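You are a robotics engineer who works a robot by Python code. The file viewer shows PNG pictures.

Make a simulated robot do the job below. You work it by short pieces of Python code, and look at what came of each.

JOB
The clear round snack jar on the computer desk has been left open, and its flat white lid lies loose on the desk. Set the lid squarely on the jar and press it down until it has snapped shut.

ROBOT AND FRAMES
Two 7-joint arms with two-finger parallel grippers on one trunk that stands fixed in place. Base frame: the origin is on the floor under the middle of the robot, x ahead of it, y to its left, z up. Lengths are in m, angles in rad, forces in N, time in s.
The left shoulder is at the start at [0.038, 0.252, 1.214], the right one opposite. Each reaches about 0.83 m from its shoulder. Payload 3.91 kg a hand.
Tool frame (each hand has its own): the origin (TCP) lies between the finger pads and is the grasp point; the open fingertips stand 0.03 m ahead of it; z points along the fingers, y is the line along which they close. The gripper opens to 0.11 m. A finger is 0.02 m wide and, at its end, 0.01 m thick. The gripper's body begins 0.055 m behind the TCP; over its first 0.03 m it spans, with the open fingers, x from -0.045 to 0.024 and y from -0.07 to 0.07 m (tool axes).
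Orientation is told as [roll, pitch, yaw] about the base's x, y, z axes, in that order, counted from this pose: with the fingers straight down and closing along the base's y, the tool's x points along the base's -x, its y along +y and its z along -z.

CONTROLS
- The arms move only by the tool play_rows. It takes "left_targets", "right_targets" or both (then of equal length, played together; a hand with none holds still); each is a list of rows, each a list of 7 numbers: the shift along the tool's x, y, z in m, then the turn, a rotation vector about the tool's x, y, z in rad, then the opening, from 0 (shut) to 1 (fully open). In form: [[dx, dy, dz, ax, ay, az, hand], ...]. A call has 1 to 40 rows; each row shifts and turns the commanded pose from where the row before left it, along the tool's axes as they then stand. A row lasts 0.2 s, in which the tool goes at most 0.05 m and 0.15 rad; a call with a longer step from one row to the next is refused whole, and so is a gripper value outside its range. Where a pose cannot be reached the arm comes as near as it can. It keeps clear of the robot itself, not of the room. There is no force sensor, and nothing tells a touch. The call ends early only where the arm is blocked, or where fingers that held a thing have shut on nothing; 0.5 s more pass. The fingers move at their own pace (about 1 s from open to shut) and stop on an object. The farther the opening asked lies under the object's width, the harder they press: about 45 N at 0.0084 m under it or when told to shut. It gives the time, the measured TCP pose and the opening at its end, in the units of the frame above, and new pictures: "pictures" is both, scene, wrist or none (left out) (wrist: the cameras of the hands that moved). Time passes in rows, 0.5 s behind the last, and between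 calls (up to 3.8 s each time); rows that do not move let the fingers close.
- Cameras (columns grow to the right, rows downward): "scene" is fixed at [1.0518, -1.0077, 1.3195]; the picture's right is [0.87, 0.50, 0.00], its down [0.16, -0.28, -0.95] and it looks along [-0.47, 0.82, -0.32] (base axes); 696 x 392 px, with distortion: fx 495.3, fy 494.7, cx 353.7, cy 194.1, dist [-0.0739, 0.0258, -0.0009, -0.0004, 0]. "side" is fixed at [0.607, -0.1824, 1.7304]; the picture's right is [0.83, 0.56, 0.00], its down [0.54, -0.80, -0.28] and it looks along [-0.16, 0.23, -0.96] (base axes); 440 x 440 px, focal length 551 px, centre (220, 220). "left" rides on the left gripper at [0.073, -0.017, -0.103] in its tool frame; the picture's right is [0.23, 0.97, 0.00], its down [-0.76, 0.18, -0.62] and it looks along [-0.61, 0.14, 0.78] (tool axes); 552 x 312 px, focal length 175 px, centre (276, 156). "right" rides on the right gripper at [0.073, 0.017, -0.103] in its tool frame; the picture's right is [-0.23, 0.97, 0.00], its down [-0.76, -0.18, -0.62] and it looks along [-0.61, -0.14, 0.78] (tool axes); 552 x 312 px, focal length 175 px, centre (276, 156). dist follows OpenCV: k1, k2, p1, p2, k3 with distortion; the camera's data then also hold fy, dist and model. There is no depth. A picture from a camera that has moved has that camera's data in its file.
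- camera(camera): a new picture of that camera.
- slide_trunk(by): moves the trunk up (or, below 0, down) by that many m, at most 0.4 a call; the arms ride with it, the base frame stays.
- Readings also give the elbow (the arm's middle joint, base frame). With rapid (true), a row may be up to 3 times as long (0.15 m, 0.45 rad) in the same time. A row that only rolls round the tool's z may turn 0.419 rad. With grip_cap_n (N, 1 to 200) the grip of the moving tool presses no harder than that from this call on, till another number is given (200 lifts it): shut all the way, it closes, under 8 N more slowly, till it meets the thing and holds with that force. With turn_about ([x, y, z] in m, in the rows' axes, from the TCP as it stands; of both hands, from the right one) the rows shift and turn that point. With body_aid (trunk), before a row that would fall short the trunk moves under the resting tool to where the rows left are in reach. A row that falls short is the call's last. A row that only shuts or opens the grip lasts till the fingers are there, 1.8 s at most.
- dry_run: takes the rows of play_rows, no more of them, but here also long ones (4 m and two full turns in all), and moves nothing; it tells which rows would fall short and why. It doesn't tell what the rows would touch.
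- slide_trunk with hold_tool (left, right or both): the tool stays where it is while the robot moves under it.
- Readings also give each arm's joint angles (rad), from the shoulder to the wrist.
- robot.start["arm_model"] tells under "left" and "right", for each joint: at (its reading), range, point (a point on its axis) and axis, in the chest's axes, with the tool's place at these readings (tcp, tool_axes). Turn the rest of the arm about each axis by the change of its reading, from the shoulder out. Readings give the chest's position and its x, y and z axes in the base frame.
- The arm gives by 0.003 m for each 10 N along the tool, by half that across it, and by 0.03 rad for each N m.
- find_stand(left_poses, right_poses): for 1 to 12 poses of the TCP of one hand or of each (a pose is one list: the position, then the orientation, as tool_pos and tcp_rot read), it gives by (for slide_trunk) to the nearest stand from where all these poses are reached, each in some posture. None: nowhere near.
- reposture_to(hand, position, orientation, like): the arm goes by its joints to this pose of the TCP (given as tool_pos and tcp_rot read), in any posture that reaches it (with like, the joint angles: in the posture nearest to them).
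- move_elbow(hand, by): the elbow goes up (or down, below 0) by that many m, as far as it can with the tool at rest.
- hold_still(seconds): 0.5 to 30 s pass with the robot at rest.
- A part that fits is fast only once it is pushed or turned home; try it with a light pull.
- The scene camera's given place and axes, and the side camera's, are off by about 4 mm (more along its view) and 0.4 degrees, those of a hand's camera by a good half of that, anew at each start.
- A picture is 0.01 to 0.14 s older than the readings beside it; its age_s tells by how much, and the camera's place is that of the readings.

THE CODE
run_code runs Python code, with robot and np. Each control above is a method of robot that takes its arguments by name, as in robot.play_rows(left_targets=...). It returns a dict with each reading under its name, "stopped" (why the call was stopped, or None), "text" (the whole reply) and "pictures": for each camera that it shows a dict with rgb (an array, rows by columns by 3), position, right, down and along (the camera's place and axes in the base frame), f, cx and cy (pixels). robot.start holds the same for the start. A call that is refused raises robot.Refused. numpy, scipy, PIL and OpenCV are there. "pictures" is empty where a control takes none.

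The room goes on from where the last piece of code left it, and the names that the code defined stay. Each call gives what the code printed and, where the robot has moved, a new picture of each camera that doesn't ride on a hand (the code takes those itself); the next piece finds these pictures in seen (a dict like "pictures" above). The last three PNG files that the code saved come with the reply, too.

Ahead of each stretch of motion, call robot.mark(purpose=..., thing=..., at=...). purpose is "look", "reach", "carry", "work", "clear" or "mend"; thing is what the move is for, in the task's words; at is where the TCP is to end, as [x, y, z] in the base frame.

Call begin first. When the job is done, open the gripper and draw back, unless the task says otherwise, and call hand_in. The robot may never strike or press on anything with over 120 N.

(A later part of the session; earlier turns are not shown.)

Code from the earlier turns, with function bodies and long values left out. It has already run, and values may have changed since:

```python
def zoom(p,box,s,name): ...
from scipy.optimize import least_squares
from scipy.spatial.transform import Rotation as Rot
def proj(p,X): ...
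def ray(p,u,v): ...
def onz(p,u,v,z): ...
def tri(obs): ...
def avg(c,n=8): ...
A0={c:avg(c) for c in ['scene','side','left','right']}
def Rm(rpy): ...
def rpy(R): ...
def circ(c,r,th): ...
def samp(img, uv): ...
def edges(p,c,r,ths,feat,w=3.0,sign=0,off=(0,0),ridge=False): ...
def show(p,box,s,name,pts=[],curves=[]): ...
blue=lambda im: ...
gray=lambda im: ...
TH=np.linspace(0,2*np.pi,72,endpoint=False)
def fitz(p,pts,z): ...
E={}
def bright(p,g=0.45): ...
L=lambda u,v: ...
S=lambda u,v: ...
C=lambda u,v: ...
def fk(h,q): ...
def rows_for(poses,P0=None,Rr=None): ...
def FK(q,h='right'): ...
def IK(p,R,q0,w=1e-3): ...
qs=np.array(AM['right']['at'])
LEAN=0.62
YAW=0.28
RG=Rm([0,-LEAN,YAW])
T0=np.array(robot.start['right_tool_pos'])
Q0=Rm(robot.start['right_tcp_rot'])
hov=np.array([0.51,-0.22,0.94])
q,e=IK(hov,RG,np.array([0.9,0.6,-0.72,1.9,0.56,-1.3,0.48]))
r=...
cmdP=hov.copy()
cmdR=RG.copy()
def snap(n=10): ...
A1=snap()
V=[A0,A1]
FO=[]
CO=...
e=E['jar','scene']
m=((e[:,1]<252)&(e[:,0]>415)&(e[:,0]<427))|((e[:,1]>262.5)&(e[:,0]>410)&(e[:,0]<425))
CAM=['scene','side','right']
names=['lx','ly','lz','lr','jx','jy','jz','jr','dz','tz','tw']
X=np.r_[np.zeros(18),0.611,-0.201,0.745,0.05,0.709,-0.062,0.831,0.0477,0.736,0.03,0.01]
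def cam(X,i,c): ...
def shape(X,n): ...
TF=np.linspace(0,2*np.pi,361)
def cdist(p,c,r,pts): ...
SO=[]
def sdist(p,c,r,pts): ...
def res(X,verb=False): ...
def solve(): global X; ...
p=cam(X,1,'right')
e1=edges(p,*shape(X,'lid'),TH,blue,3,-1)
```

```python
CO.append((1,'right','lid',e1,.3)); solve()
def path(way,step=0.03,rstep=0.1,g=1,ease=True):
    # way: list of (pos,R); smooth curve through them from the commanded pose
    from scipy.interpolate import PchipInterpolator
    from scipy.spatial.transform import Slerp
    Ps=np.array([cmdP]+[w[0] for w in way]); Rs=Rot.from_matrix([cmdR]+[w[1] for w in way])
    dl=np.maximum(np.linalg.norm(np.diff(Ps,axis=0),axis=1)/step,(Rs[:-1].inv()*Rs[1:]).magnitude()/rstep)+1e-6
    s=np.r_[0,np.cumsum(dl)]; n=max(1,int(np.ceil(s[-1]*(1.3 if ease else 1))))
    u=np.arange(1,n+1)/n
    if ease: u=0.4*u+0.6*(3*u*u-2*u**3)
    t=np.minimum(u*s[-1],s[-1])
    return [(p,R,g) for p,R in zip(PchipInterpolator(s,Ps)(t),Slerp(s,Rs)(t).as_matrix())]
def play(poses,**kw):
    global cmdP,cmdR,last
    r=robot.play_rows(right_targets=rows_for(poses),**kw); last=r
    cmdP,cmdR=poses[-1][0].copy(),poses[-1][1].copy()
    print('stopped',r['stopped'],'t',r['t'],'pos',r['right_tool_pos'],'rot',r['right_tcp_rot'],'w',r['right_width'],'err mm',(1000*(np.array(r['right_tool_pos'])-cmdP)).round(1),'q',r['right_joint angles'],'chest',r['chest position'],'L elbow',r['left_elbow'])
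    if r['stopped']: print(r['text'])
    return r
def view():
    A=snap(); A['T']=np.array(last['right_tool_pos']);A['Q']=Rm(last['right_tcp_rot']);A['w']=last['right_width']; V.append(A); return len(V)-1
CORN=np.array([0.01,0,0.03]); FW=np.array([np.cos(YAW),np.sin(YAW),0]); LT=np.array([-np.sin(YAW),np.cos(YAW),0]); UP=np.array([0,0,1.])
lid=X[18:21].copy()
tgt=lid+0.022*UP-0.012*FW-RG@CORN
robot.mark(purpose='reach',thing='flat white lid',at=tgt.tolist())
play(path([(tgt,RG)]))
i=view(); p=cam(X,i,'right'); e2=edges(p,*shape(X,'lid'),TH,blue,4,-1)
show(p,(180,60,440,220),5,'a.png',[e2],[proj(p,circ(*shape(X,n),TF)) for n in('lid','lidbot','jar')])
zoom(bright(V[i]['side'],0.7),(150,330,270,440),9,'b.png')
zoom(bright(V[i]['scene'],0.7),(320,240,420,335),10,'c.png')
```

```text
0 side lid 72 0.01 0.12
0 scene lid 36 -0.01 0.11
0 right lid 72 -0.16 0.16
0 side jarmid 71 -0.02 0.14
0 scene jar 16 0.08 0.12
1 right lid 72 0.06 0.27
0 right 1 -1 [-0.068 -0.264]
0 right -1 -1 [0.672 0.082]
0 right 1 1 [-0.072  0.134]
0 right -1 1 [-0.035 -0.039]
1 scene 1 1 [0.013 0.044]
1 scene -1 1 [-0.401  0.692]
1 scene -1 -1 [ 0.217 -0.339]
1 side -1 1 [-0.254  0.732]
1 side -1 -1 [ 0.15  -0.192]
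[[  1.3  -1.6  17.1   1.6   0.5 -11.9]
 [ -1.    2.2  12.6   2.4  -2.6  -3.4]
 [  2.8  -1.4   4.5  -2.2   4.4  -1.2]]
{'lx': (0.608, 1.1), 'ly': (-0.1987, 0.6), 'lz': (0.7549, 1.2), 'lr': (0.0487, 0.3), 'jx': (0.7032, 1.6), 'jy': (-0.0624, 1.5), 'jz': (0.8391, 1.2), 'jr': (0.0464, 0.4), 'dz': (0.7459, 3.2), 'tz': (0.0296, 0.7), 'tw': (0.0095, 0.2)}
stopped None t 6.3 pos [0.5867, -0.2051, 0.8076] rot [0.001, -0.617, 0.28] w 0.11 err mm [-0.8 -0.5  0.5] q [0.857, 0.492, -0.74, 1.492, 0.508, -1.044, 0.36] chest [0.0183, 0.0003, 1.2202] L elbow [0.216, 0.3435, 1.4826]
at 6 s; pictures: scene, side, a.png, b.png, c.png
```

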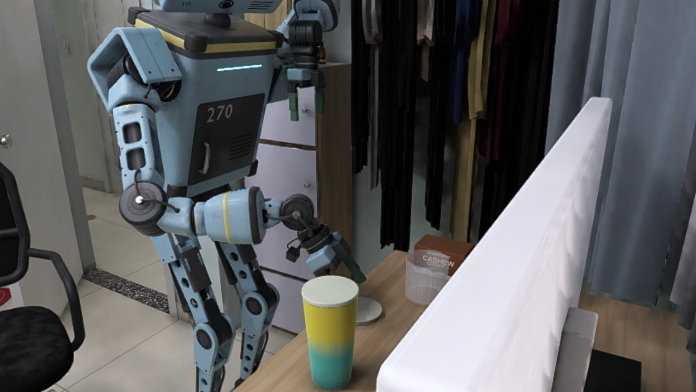

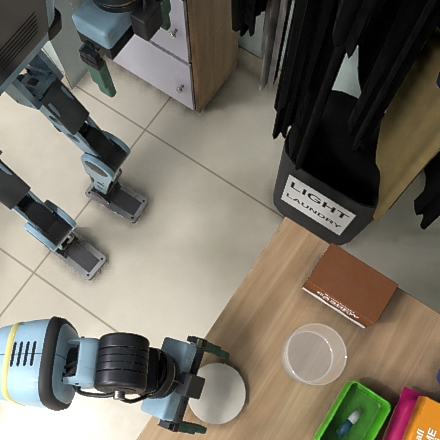

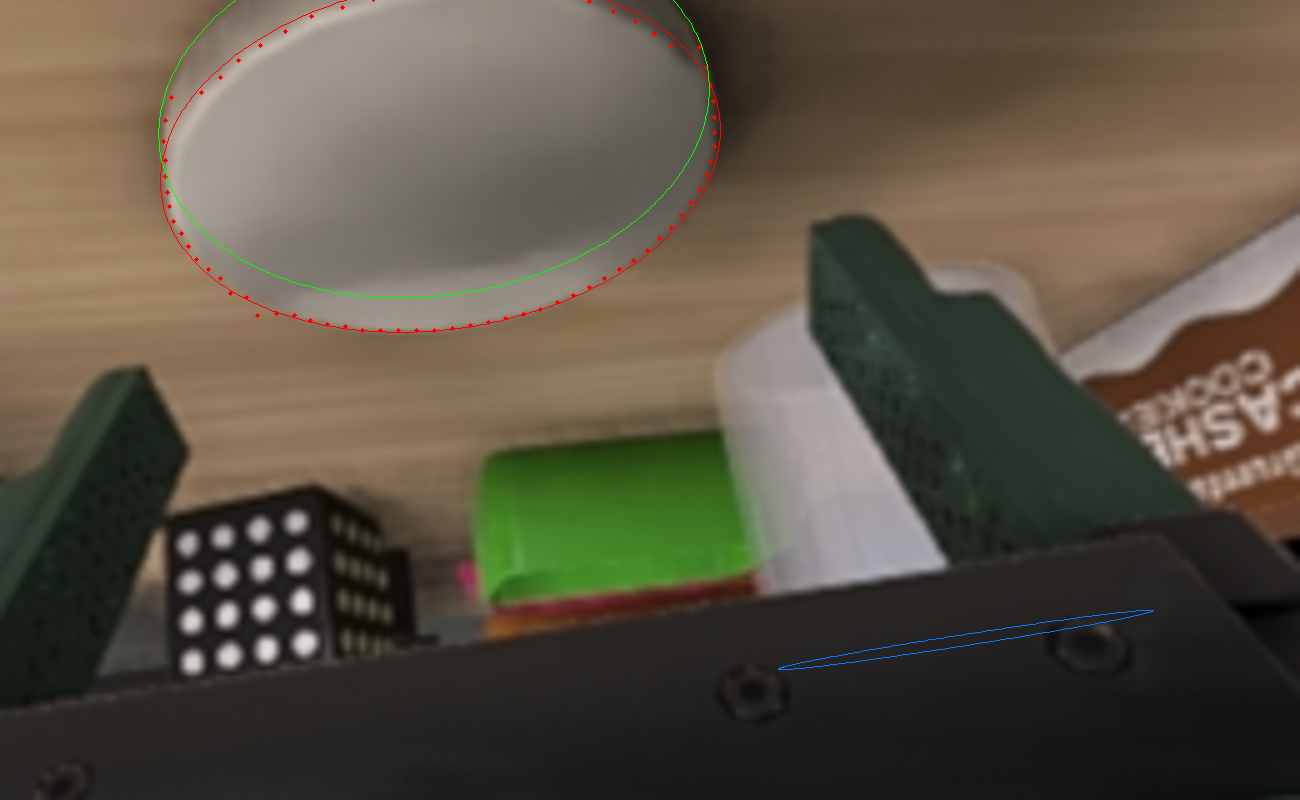

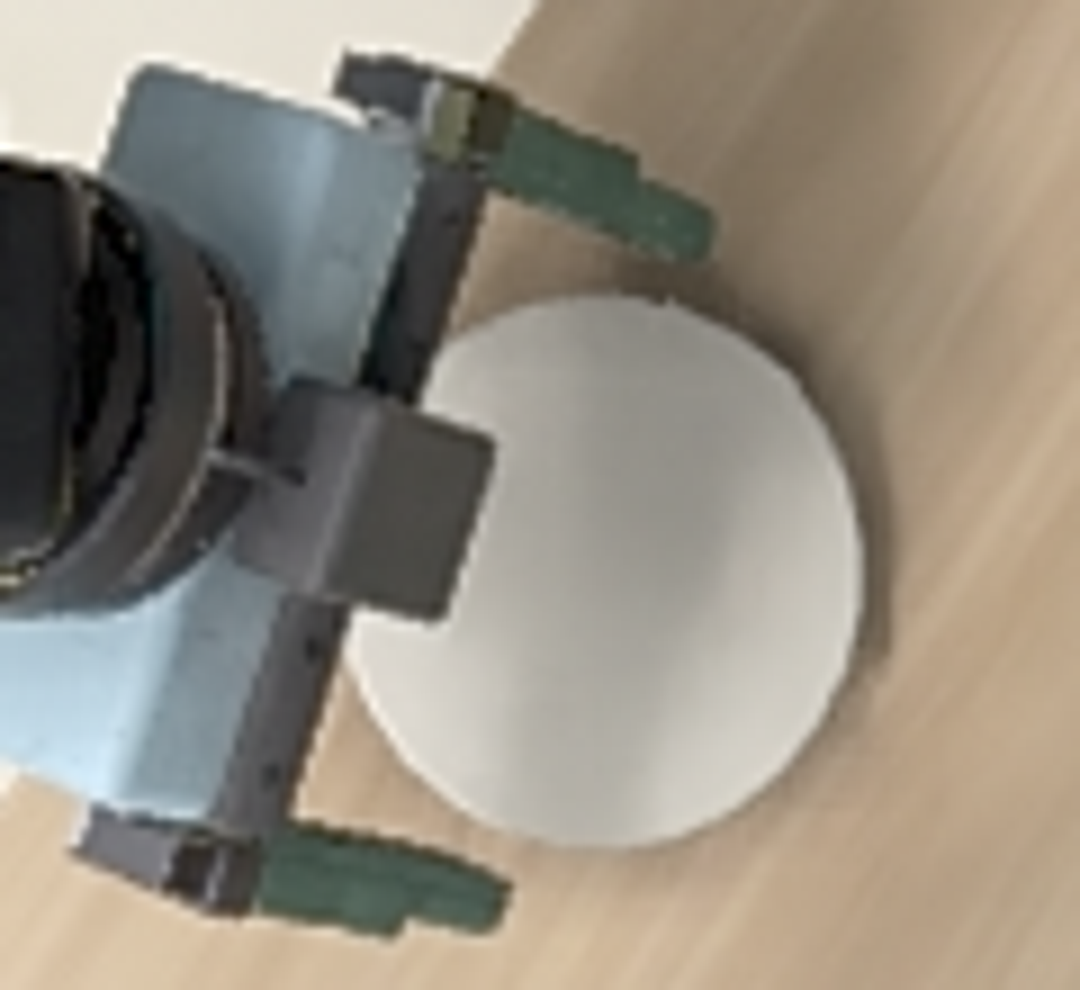

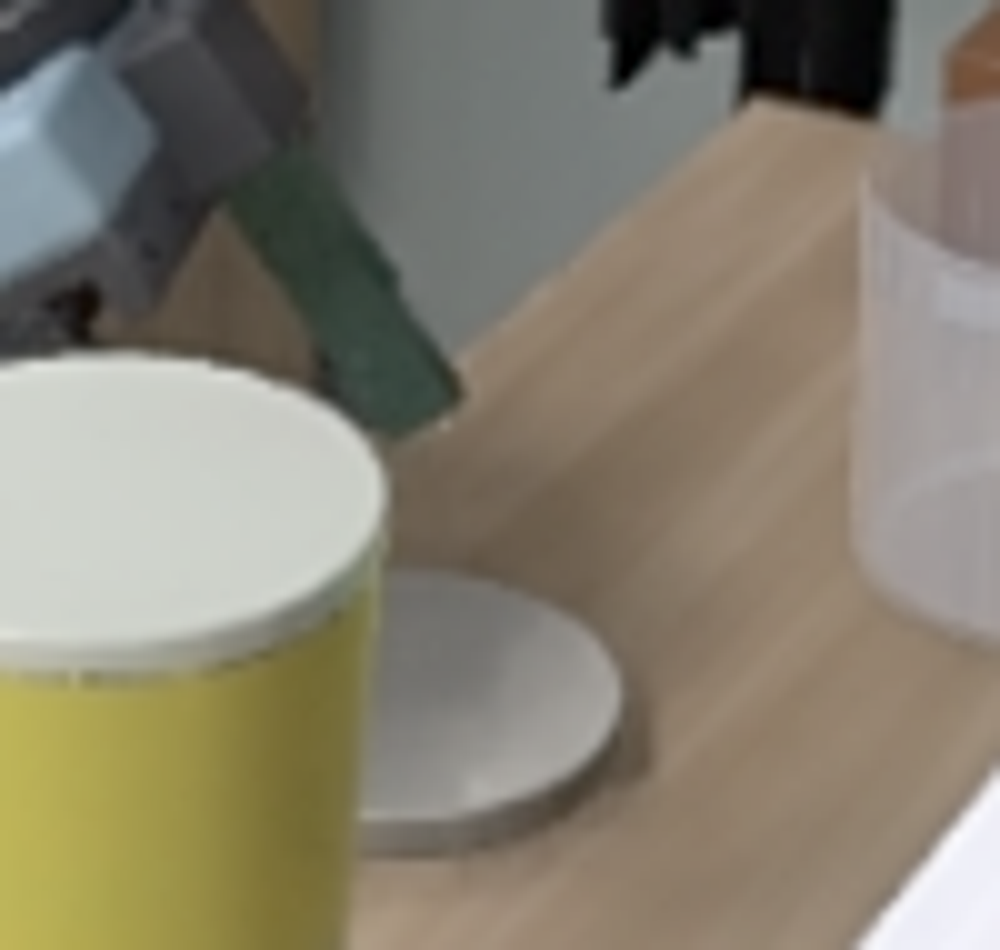

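```python
NB=18+len(names)
def grow():
    global X
    X=np.r_[X,np.zeros(NB+6*len(V)-len(X))]
grow()
def hand(X,i):
    k=NB+6*i; return V[i]['T']+X[k:k+3], Rot.from_rotvec(X[k+3:k+6]).as_matrix()@V[i]['Q']
def cam(X,i,c):
    p=dict(V[i][c]); k=CAM.index(c)*6; B=np.c_[p['right'],p['down'],p['along']]
    o=p['position']+B@X[k:k+3]; B=B@Rot.from_rotvec(X[k+3:k+6]).as_matrix()
    if c=='right':
        T,Q=hand(X,i); D=Q@V[i]['Q'].T; o=T+D@(o-V[i]['T']); B=D@B
    p['position']=o; p['right'],p['down'],p['along']=B.T; return p
def res(X,verb=False):
    o=[X[:18]/np.r_[.004,.004,.007,[.007]*3,.004,.004,.007,[.007]*3,.0025,.0025,.004,[.004]*3], X[NB:]/np.tile([.0004]*3+[.002]*3,len(V))]
    d=dict(zip(names,X[18:]))
    o.append([(d['tz']-.03)/.0005,(d['tw']-.01)/.0005,(d['lz']-d['dz']-.009)/.003])
    for i,c,n,pts,s in CO:
        e=cdist(cam(X,i,c),*shape(X,n),pts); o.append(np.arcsinh(e/s)*np.sqrt(min(1,6/len(pts))))
        if verb: print(i,c,n,len(pts),e.mean().round(2),e.std().round(2))
    for i,c,pts,s in SO:
        e=sdist(cam(X,i,c),*shape(X,'jar'),pts); o.append(e/s*np.sqrt(min(1,2/len(pts))))
        if verb: print(i,c,'sil',len(pts),e.mean().round(2),e.std().round(2))
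    for i,c,sx,sy,uv,s in FO:
        T,Q=hand(X,i)
        e=proj(cam(X,i,c),T+Q@[sx*d['tw'],sy*.055,d['tz']])[0]-uv; o.append(e/s)
        if verb: print(i,c,sx,sy,e)
    return np.concatenate(o)
def solve(verb=True):
    global X
    grow()
    s=least_squares(res,X,x_scale=0.003); X=s.x; sg=np.sqrt(np.diag(np.linalg.inv(s.jac.T@s.jac)))
    res(X,verb); print((X[:18]*1000).reshape(3,6).round(1)); print((X[NB:]*1000).reshape(-1,6).round(1)); print({n:(round(float(x),4),round(float(g*1000),1)) for n,x,g in zip(names,X[18:],sg[18:])})
for i in range(3):
    p=V[i]['right']; print(V[i]['Q'].T@(p['position']-V[i]['T'])*1000, V[i]['Q'].T@p['along'])
p=cam(X,2,'right')
ratio=lambda im:100*im[...,2]/(im[...,0]+1)
far=edges(p,*shape(X,'lid'),YAW+np.linspace(-1.5,1.6,40),ratio,3,-1)
near=edges(p,*shape(X,'lid'),YAW+np.pi+np.linspace(-1.0,0.8,26),gray,3,-1)
CO+=[(2,'right','lid',far,.4),(2,'right','lid',near,.4)]
for (u,v,sx,sy) in [(390,442,1,1),(465,400,-1,1)]: FO.append((2,'scene',sx,sy,(320+u/10,240+v/10),.4))
for (u,v,sx,sy) in [(703,268,-1,1),(514,887,-1,-1)]: FO.append((2,'side',sx,sy,(150+u/9,330+v/9),.4))
solve()
p=cam(X,2,'right')
show(bright(p,0.8),(200,35,340,135),9,'a.png',[far,near],[proj(p,circ(*shape(X,n),TF)) for n in('lid','lidbot')])
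zoom(bright(p,0.8),(200,35,340,135),9,'b.png')
```

```text
[  74.125   15.154 -102.633] [-0.606 -0.141  0.783]
[  74.156   16.635 -102.572] [-0.608 -0.144  0.781]
[  71.736   16.375 -102.981] [-0.606 -0.14   0.783]
0 side lid 72 -0.02 0.16
0 scene lid 36 0.22 0.83
0 right lid 72 -0.22 0.18
0 side jarmid 71 -0.03 0.15
0 scene jar 16 0.14 0.14
1 right lid 72 -0.09 0.26
2 right lid 40 0.09 0.43
2 right lid 26 0.03 0.79
0 right 1 -1 [-0.094 -0.264]
0 right -1 -1 [0.76  0.244]
0 right 1 1 [-0.052  0.152]
0 right -1 1 [-0.004  0.212]
1 scene 1 1 [-0.008 -0.193]
1 scene -1 1 [-0.442  0.385]
1 scene -1 -1 [ 0.432 -0.612]
1 side -1 1 [-0.333  0.468]
1 side -1 -1 [ 0.153 -0.302]
2 scene 1 1 [0.157 0.533]
2 scene -1 1 [-0.354  1.117]
2 side -1 1 [-0.217  0.143]
2 side -1 -1 [-0.35  -0.251]
[[ 2.2 -3.6  8.9 -1.1  1.  -2.7]
 [-2.8  2.5 13.8  1.4  0.6 -1.4]
 [ 3.1 -1.8  4.6 -3.3  2.5 -1.7]]
[[ 0.1  0.1  0.   0.6 -0.9  0.2]
 [ 0.2 -0.1 -0.1 -0.3 -0.3 -1.1]
 [-0.3  0.   0.1  0.3  0.4  0.2]]
{'lx': (0.6092, 0.6), 'ly': (-0.199, 0.4), 'lz': (0.7541, 0.7), 'lr': (0.0487, 0.2), 'jx': (0.7046, 0.9), 'jy': (-0.0628, 0.9), 'jz': (0.8359, 1.2), 'jr': (0.0465, 0.3), 'dz': (0.7451, 3.1), 'tz': (0.0298, 0.5), 'tw': (0.0096, 0.2)}
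at 6 s; pictures: a.png, b.png
```

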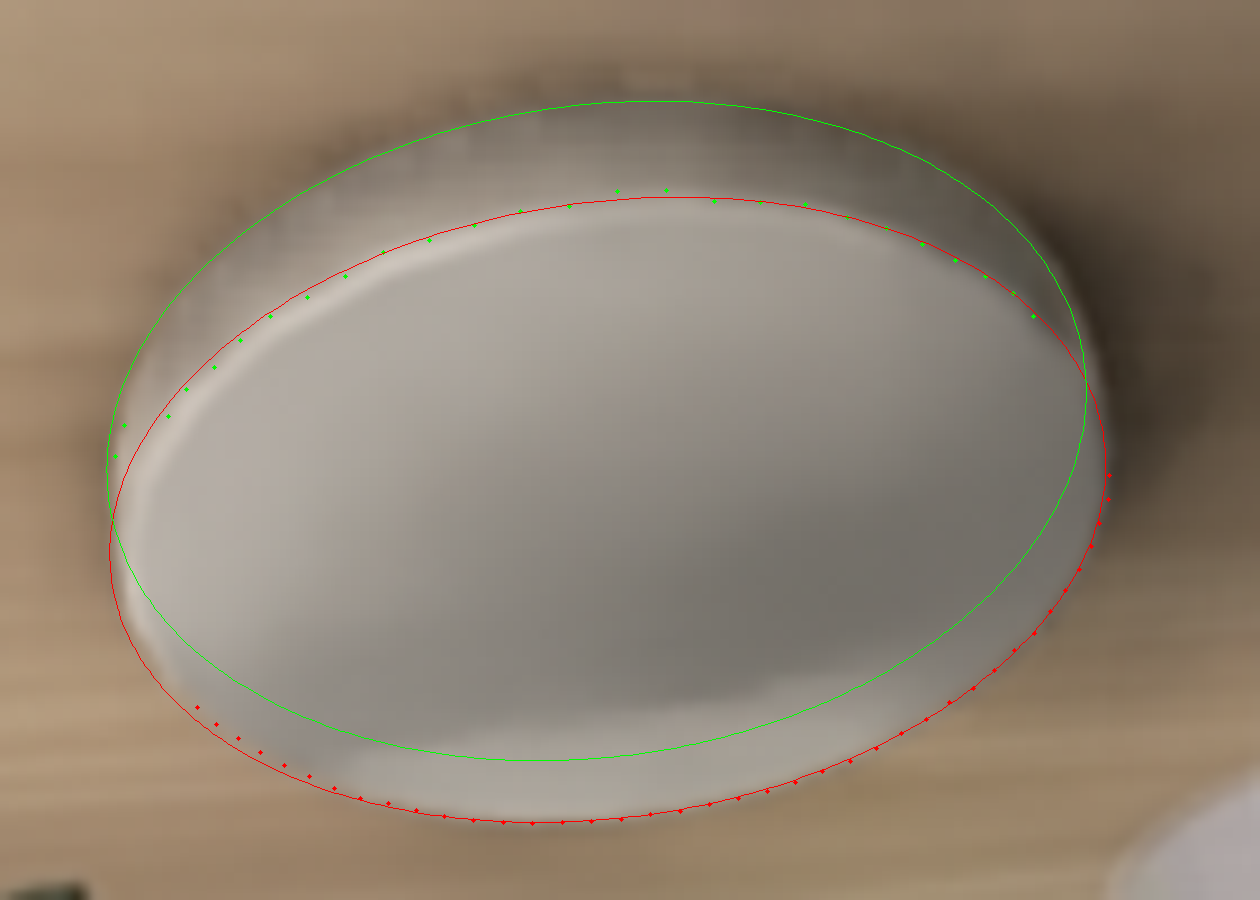

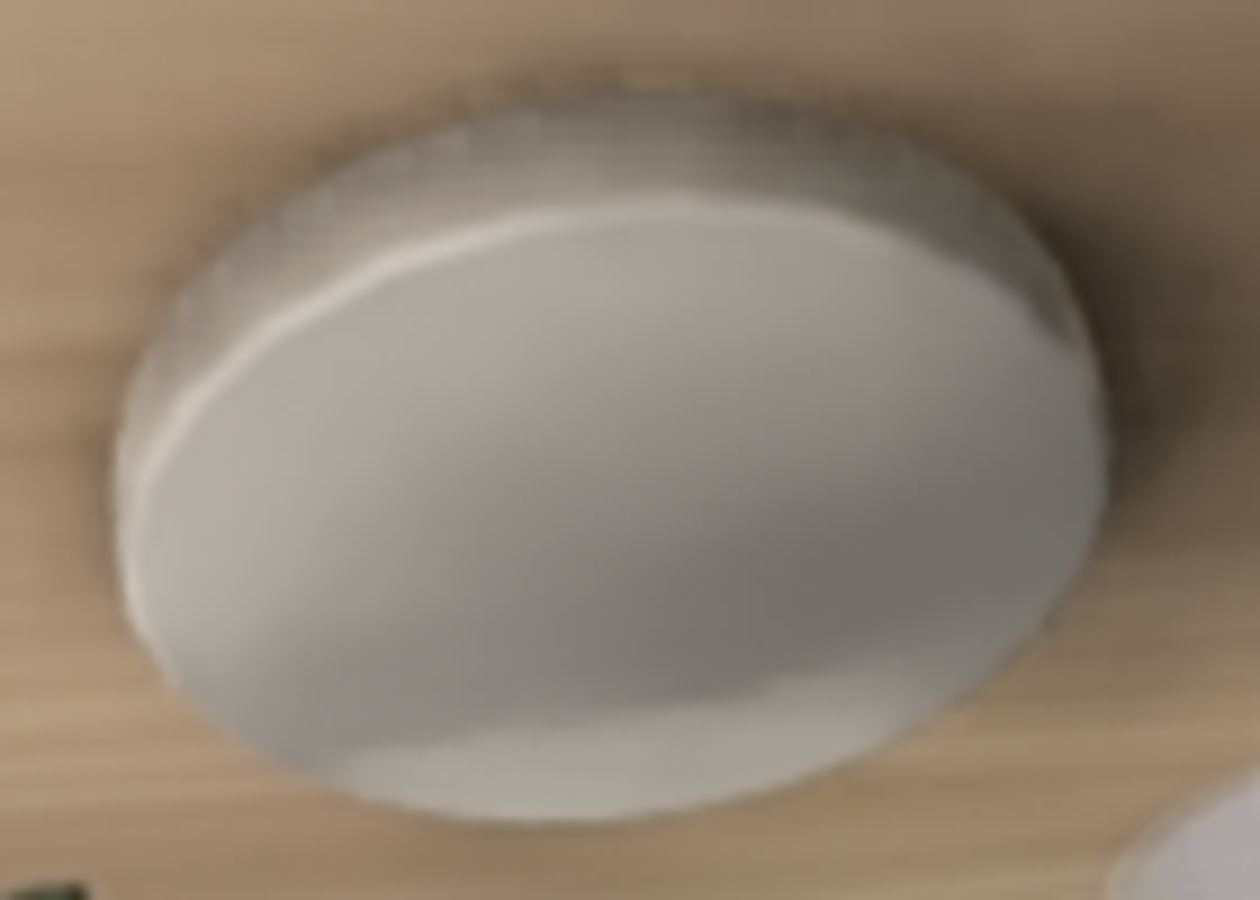

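```python
MB=Rot.from_matrix([V[i]['Q'].T@np.c_[V[i]['right']['right'],V[i]['right']['down'],V[i]['right']['along']] for i in range(3)]).mean().as_matrix()
MO=np.array([0.073,0.017,-0.103])
def cam(X,i,c):
    p=dict(V[i][c]); k=CAM.index(c)*6
    if c=='right':
        T,Q=hand(X,i); o=T+Q@MO; B=Q@MB
    else: o=p['position']; B=np.c_[p['right'],p['down'],p['along']]
    o=o+B@X[k:k+3]; B=B@Rot.from_rotvec(X[k+3:k+6]).as_matrix()
    p['position']=o; p['right'],p['down'],p['along']=B.T; return p
solve()
p=cam(X,2,'right')
bot=edges(p,*shape(X,'lidbot'),YAW+np.pi+np.linspace(-0.8,0.8,20),ratio,3,-1)
CO[-2]=(2,'right','lid',far[6:],.4); CO[-1]=(2,'right','lid',near[:-2],.6); CO.append((2,'right','lidbot',bot,.6))
solve()
p=cam(X,2,'right')
show(bright(p,0.8),(200,35,340,135),9,'a.png',[far,near,bot],[proj(p,circ(*shape(X,n),TF)) for n in('lid','lidbot')])
def fing(X,i,w=0.11):
    T,Q=hand(X,i); return [np.array([T+Q@[x,s*w/2,z] for x,z in[(.0105,0),(.01,.03),(-.01,.03),(-.0105,0)]]) for s in(1,-1)]
p=cam(X,2,'scene'); show(bright(p,.7),(335,250,395,330),13,'b.png',[],[proj(p,circ(*shape(X,n),TF)) for n in('lid','lidbot')]+[proj(p,f) for f in fing(X,2)])
```

```text
0 side lid 72 -0.02 0.15
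0 scene lid 36 0.03 0.2
0 right lid 72 -0.22 0.14
0 side jarmid 71 -0.03 0.14
0 scene jar 16 0.18 0.16
1 right lid 72 -0.06 0.27
2 right lid 40 0.04 0.24
2 right lid 26 -0.19 0.91
0 right 1 -1 [-0.239 -0.135]
0 right -1 -1 [0.601 0.295]
0 right 1 1 [-0.226  0.034]
0 right -1 1 [-0.089  0.04 ]
1 scene 1 1 [ 0.009 -0.203]
1 scene -1 1 [-0.482  0.423]
1 scene -1 -1 [ 0.436 -0.652]
1 side -1 1 [-0.376  0.403]
1 side -1 -1 [ 0.192 -0.36 ]
2 scene 1 1 [0.173 0.248]
2 scene -1 1 [-0.4    0.863]
2 side -1 1 [ 0.067 -0.09 ]
2 side -1 -1 [-0.023 -0.473]
[[ 2.4 -3.4  5.2 -0.7  0.8 -3.3]
 [-1.8  0.7 14.5 -1.  -0.7 -0.4]
 [ 1.6 -2.2  4.6  0.6  0.3 -2.3]]
[[ 0.1  0.   0.  -0.  -0.7 -0.1]
 [ 0.1 -0.1 -0.3 -0.1  0.7 -1. ]
 [-0.2  0.1  0.3  0.7  0.3  0.2]]
{'lx': (0.609, 0.6), 'ly': (-0.2, 0.4), 'lz': (0.7518, 0.7), 'lr': (0.0488, 0.2), 'jx': (0.7045, 0.9), 'jy': (-0.0633, 0.9), 'jz': (0.8359, 1.1), 'jr': (0.0465, 0.3), 'dz': (0.7428, 3.1), 'tz': (0.0298, 0.5), 'tw': (0.0096, 0.2)}
0 side lid 72 -0.01 0.15
0 scene lid 36 0.03 0.2
0 right lid 72 -0.21 0.14
0 side jarmid 71 -0.03 0.14
0 scene jar 16 0.18 0.16
1 right lid 72 -0.04 0.27
2 right lid 34 0.0 0.18
2 right lid 24 0.09 0.38
2 right lidbot 20 0.02 0.33
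0 right 1 -1 [-0.251 -0.108]
0 right -1 -1 [0.592 0.317]
0 right 1 1 [-0.215  0.016]
0 right -1 1 [-0.075  0.018]
1 scene 1 1 [ 0.009 -0.202]
1 scene -1 1 [-0.484  0.427]
1 scene -1 -1 [ 0.429 -0.651]
1 side -1 1 [-0.376  0.416]
1 side -1 -1 [ 0.192 -0.366]
2 scene 1 1 [0.18  0.257]
2 scene -1 1 [-0.394  0.876]
2 side -1 1 [ 0.08  -0.079]
2 side -1 -1 [-0.007 -0.476]
[[ 2.3 -3.4  5.3 -0.7  0.8 -3.4]
 [-1.7  0.7 14.3 -0.9 -0.7 -0.4]
 [ 1.6 -2.2  4.7  0.6  0.4 -2. ]]
[[ 0.1 -0.   0.  -0.  -0.7 -0.1]
 [ 0.1 -0.1 -0.3 -0.1  0.7 -1. ]
 [-0.2  0.1  0.3  0.9  0.4  0.2]]
{'lx': (0.609, 0.6), 'ly': (-0.2, 0.4), 'lz': (0.7518, 0.7), 'lr': (0.0488, 0.2), 'jx': (0.7045, 0.9), 'jy': (-0.0633, 0.9), 'jz': (0.8359, 1.1), 'jr': (0.0465, 0.3), 'dz': (0.7423, 0.8), 'tz': (0.0298, 0.5), 'tw': (0.0096, 0.2)}
at 6 s; pictures: a.png, b.png
```

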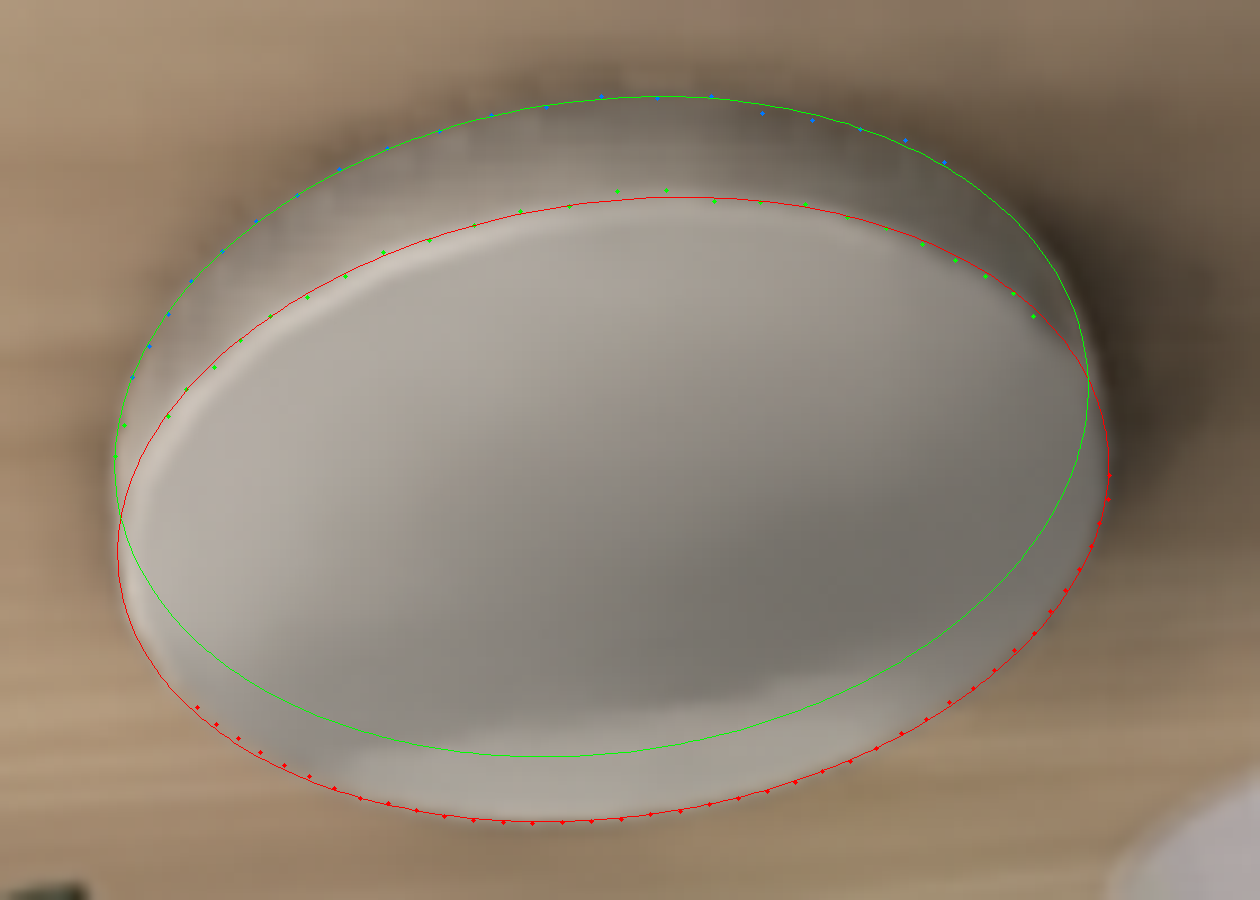

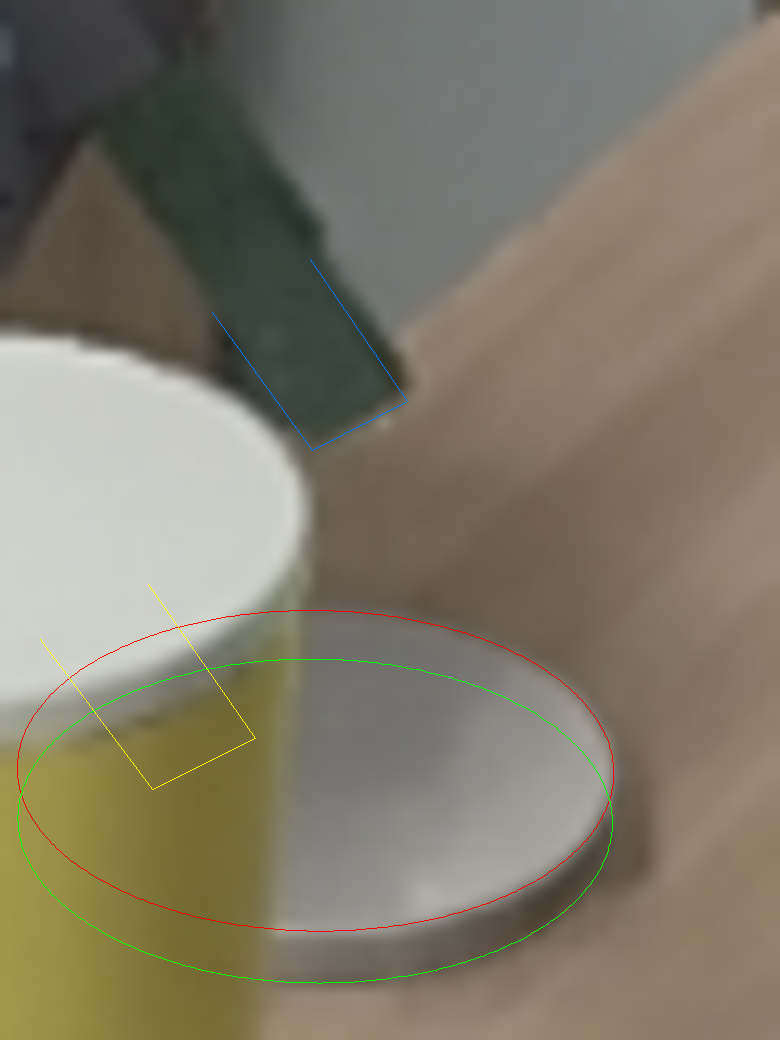

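```python
lid=X[18:21].copy()
tgt=np.r_[lid[:2],0.7426]-0.0015*FW-RG@CORN
robot.mark(purpose='reach',thing='flat white lid',at=tgt.tolist())
play(path([(tgt,RG)],step=0.012))
i=view(); grow(); p=cam(X,i,'right')
show(bright(p,.8),(180,70,380,180),6,'a.png',[],[proj(p,circ(*shape(X,n),TF)) for n in('lid','lidbot')]+[proj(p,f) for f in fing(X,i)])
p=cam(X,i,'side');show(bright(p,0.7),(150,330,270,440),9,'b.png',[],[proj(p,circ(*shape(X,n),TF)) for n in('lid','lidbot')]+[proj(p,f) for f in fing(X,i)])
zoom(bright(V[i]['scene'],0.7),(320,240,420,335),10,'c.png')
```

```text
stopped None t 7.5 pos [0.5993, -0.2029, 0.7735] rot [0.004, -0.617, 0.279] w 0.11 err mm [0.7 0.  0.7] q [0.862, 0.438, -0.756, 1.347, 0.497, -0.942, 0.318] chest [0.0184, 0.0003, 1.2202] L elbow [0.216, 0.3435, 1.4826]
at 8 s; pictures: scene, side, a.png, b.png, c.png
```

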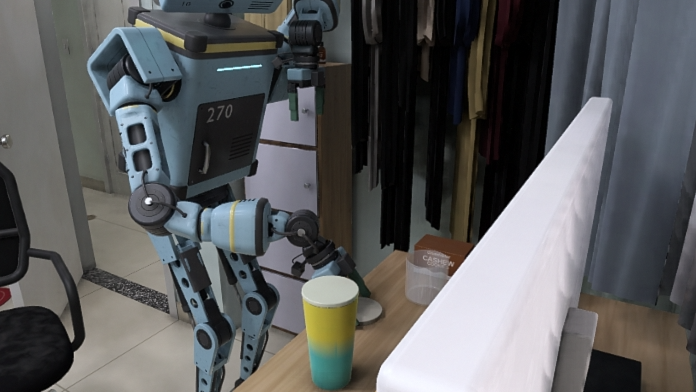

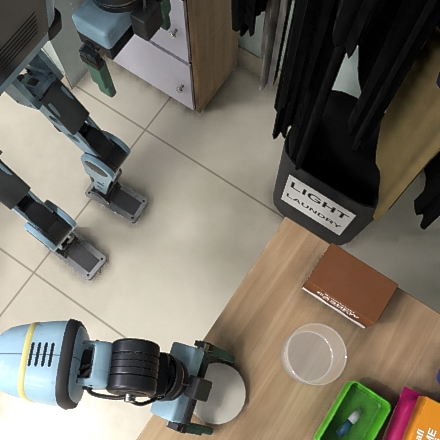

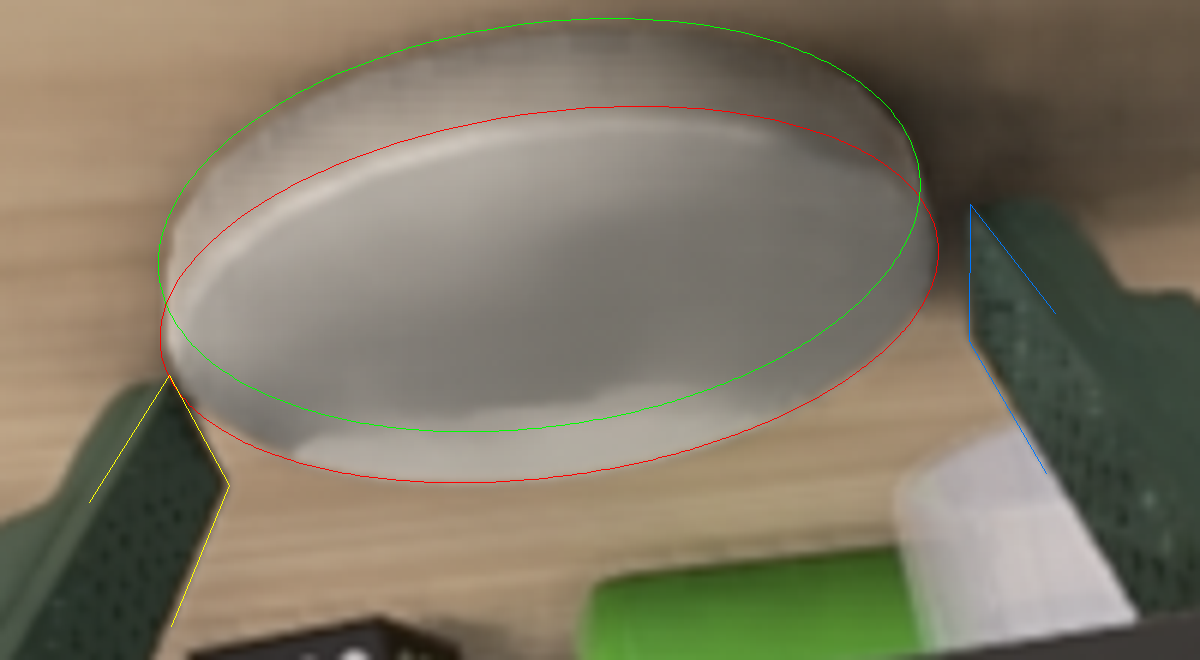

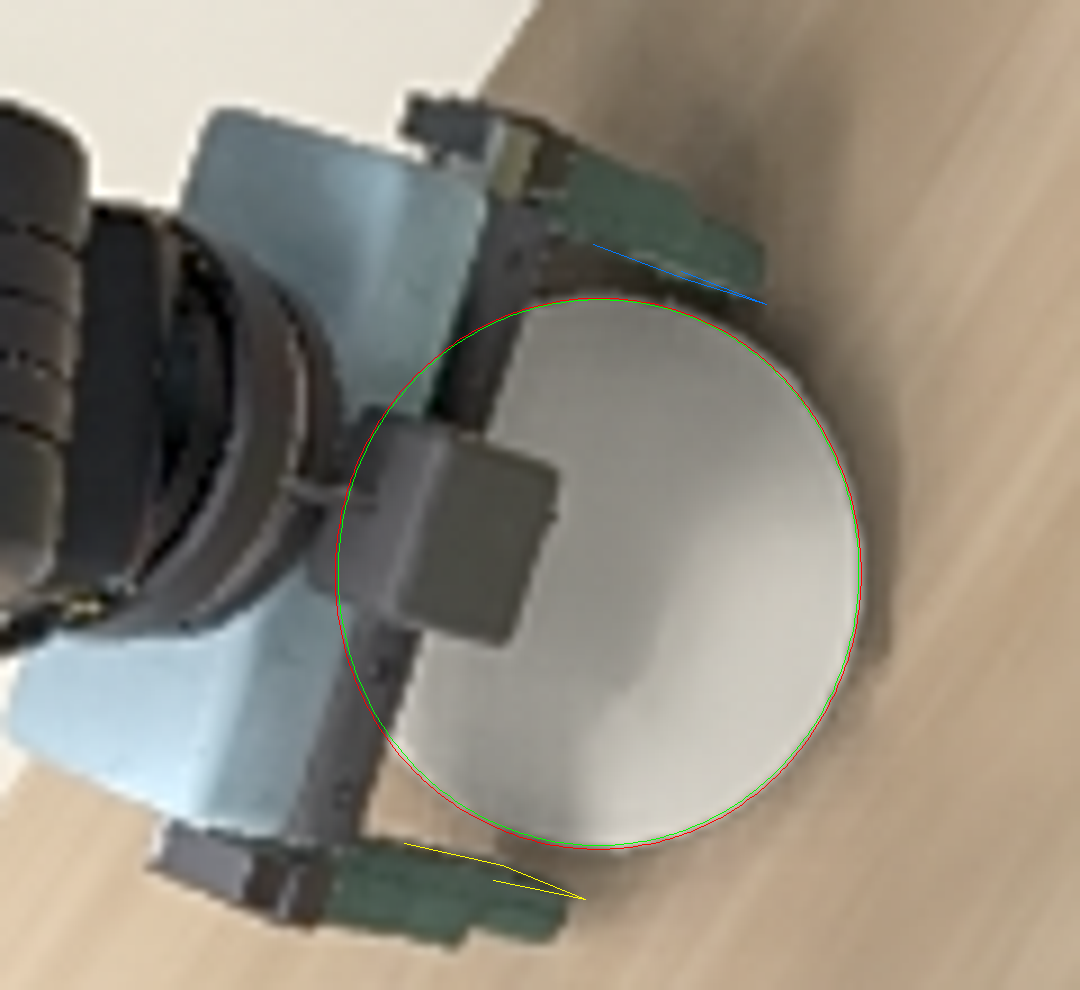

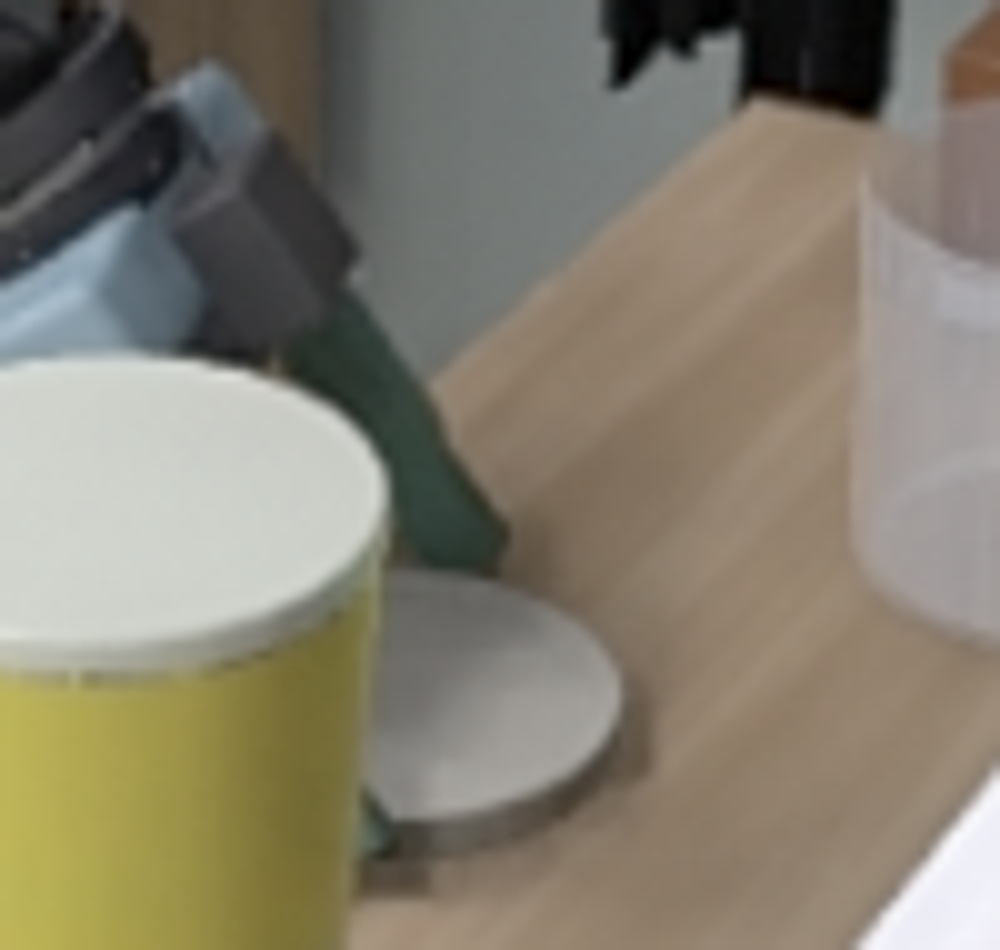

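```python
robot.mark(purpose='reach',thing='flat white lid',at=cmdP.tolist())
play([(cmdP,cmdR,0)],grip_cap_n=40)
i=view(); grow(); p=cam(X,i,'right')
show(bright(p,.8),(180,70,380,180),6,'a.png',[],[proj(p,circ(*shape(X,n),TF)) for n in('lid','lidbot')]+[proj(p,f) for f in fing(X,i,V[i]['w'])])
p=cam(X,i,'side');show(bright(p,0.7),(150,330,270,440),9,'b.png',[],[proj(p,circ(*shape(X,n),TF)) for n in('lid','lidbot')])
```

```text
stopped None t 8.4 pos [0.5993, -0.203, 0.7735] rot [0.004, -0.617, 0.279] w 0.0976 err mm [ 0.7 -0.1  0.7] q [0.862, 0.438, -0.756, 1.347, 0.497, -0.942, 0.318] chest [0.0183, 0.0003, 1.2202] L elbow [0.216, 0.3435, 1.4826]
at 8 s; pictures: scene, side, a.png, b.png
```

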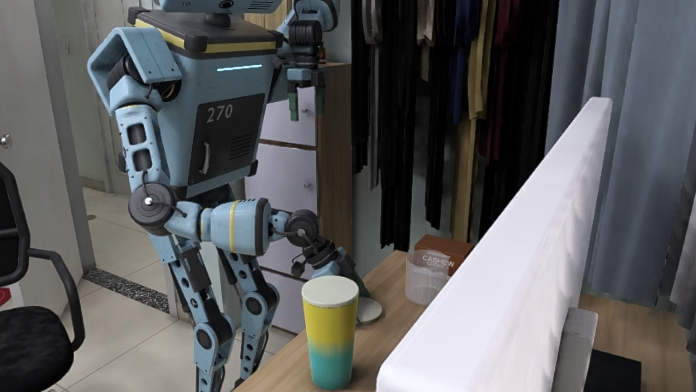

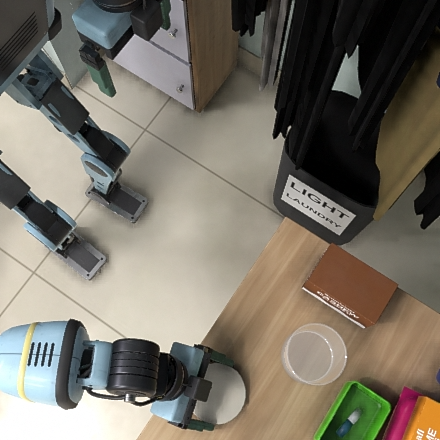

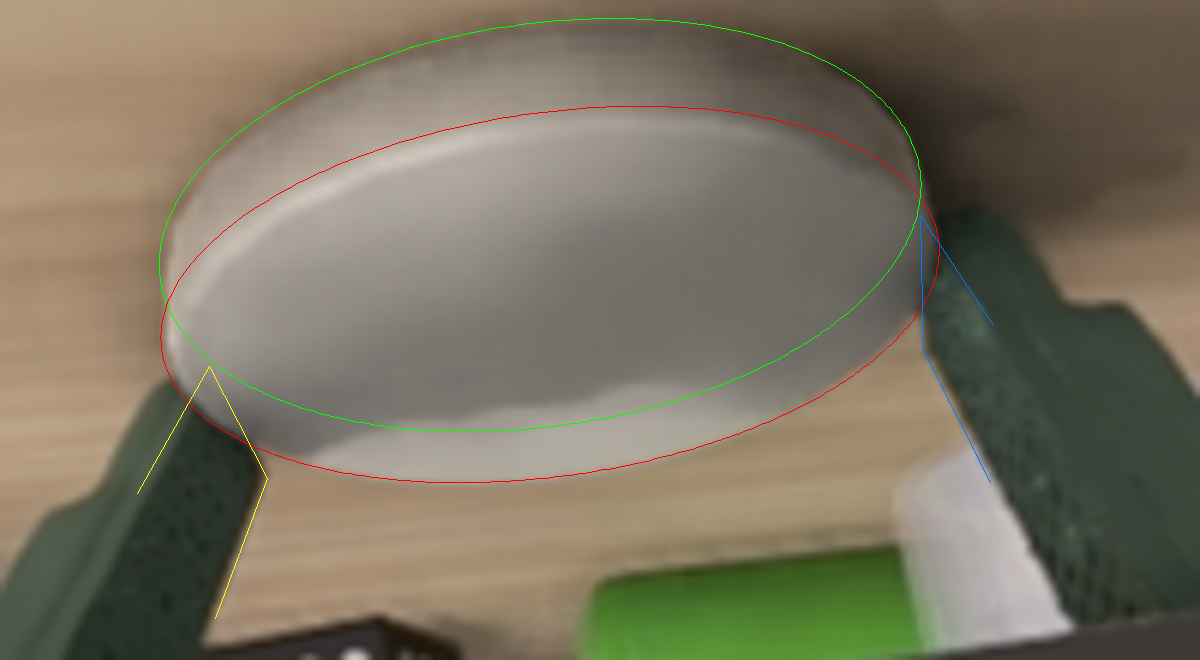

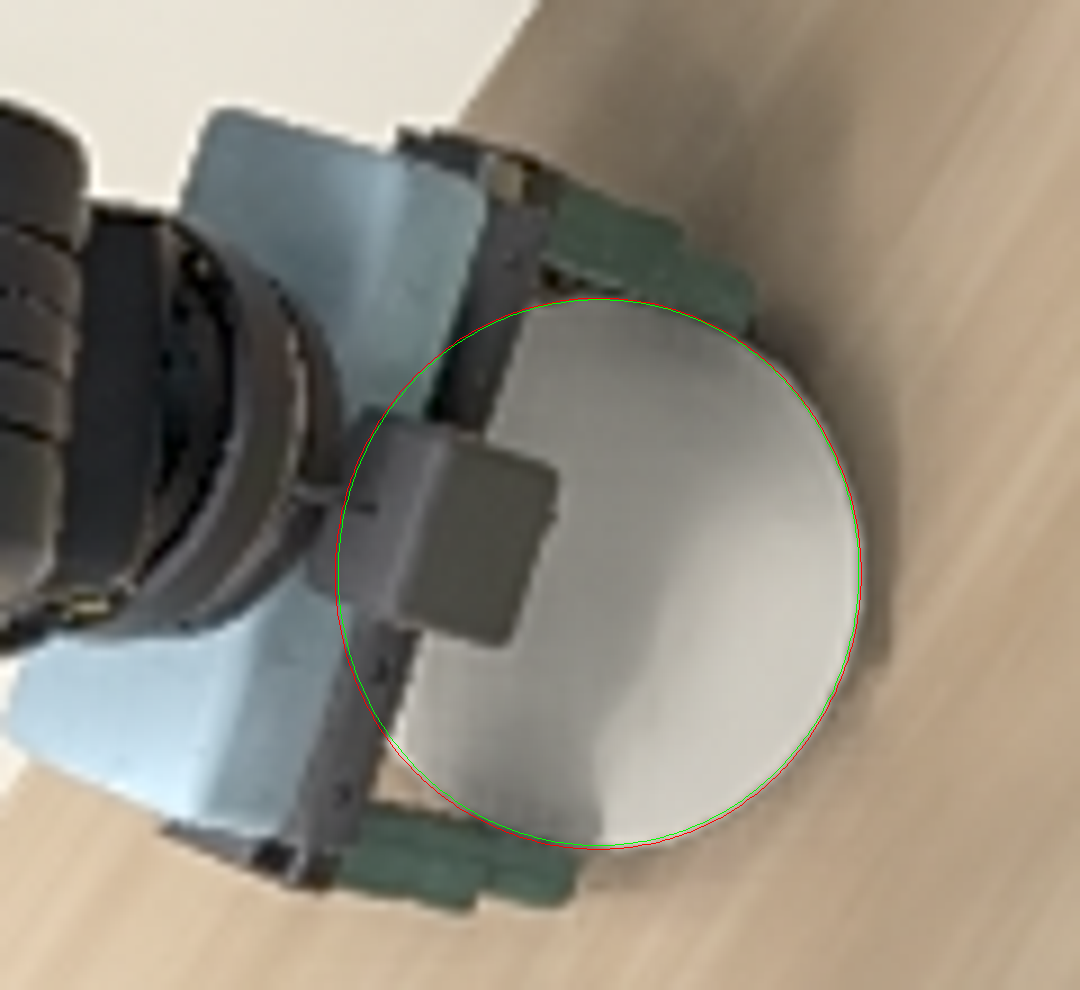

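```python
graspP=cmdP.copy(); IG=len(V)-1
jar=X[22:25].copy(); D=np.r_[jar[:2]-lid[:2],0]; H=jar[2]-0.7423
tgt=graspP+D+(H+0.03)*UP
robot.mark(purpose='carry',thing='flat white lid',at=tgt.tolist())
ps=path([(graspP+0.045*UP+0.03*D,RG),(graspP+0.108*UP+0.2*D,RG),(graspP+0.134*UP+0.55*D,RG),(tgt,RG)],step=0.027,g=0)
for q,_,_ in ps: c=q-graspP+np.r_[lid[:2],0.7423]; print(c,round(np.linalg.norm(c[:2]-jar[:2]),3))
play(ps)
i=view(); grow(); p=cam(X,i,'right')
def lidnow(X,i,bot=False):
    T,Q=hand(X,i); Tg,Qg=hand(X,IG); c,r=shape(X,'lidbot' if bot else 'lid')
    return (circ(c,r,TF)-Tg)@Qg@Q.T+T
def overlay(i):
    for c,box,s,n in [('right',(180,10,380,180),6,'a.png'),('side',(260,300,370,405),9,'b.png'),('scene',(390,210,470,315),10,'c.png')]:
        p=cam(X,i,c); show(bright(p,.8),box,s,n,[],[proj(p,lidnow(X,i)),proj(p,lidnow(X,i,True)),proj(p,circ(*shape(X,'jar'),TF))])
overlay(i)
```

```text
[ 0.609 -0.2    0.753] 0.166
[ 0.61  -0.198  0.768] 0.165
[ 0.612 -0.196  0.786] 0.162
[ 0.615 -0.192  0.808] 0.157
[ 0.62  -0.184  0.831] 0.147
[ 0.628 -0.173  0.85 ] 0.133
[ 0.639 -0.156  0.864] 0.114
[ 0.654 -0.136  0.875] 0.089
[ 0.667 -0.117  0.876] 0.065
[ 0.679 -0.1    0.876] 0.044
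[ 0.69  -0.084  0.873] 0.026
[ 0.698 -0.072  0.87 ] 0.011
[ 0.704 -0.063  0.866] 0.0
stopped None t 11.5 pos [0.6946, -0.0666, 0.8957] rot [0.003, -0.616, 0.28] w 0.0976 err mm [ 0.5 -0.3 -0.8] q [1.26, 0.065, -0.798, 0.963, 0.469, -1.101, 0.34] chest [0.0183, 0.0003, 1.2202] L elbow [0.216, 0.3435, 1.4826]
at 11 s; pictures: scene, side, a.png, b.png, c.png
```

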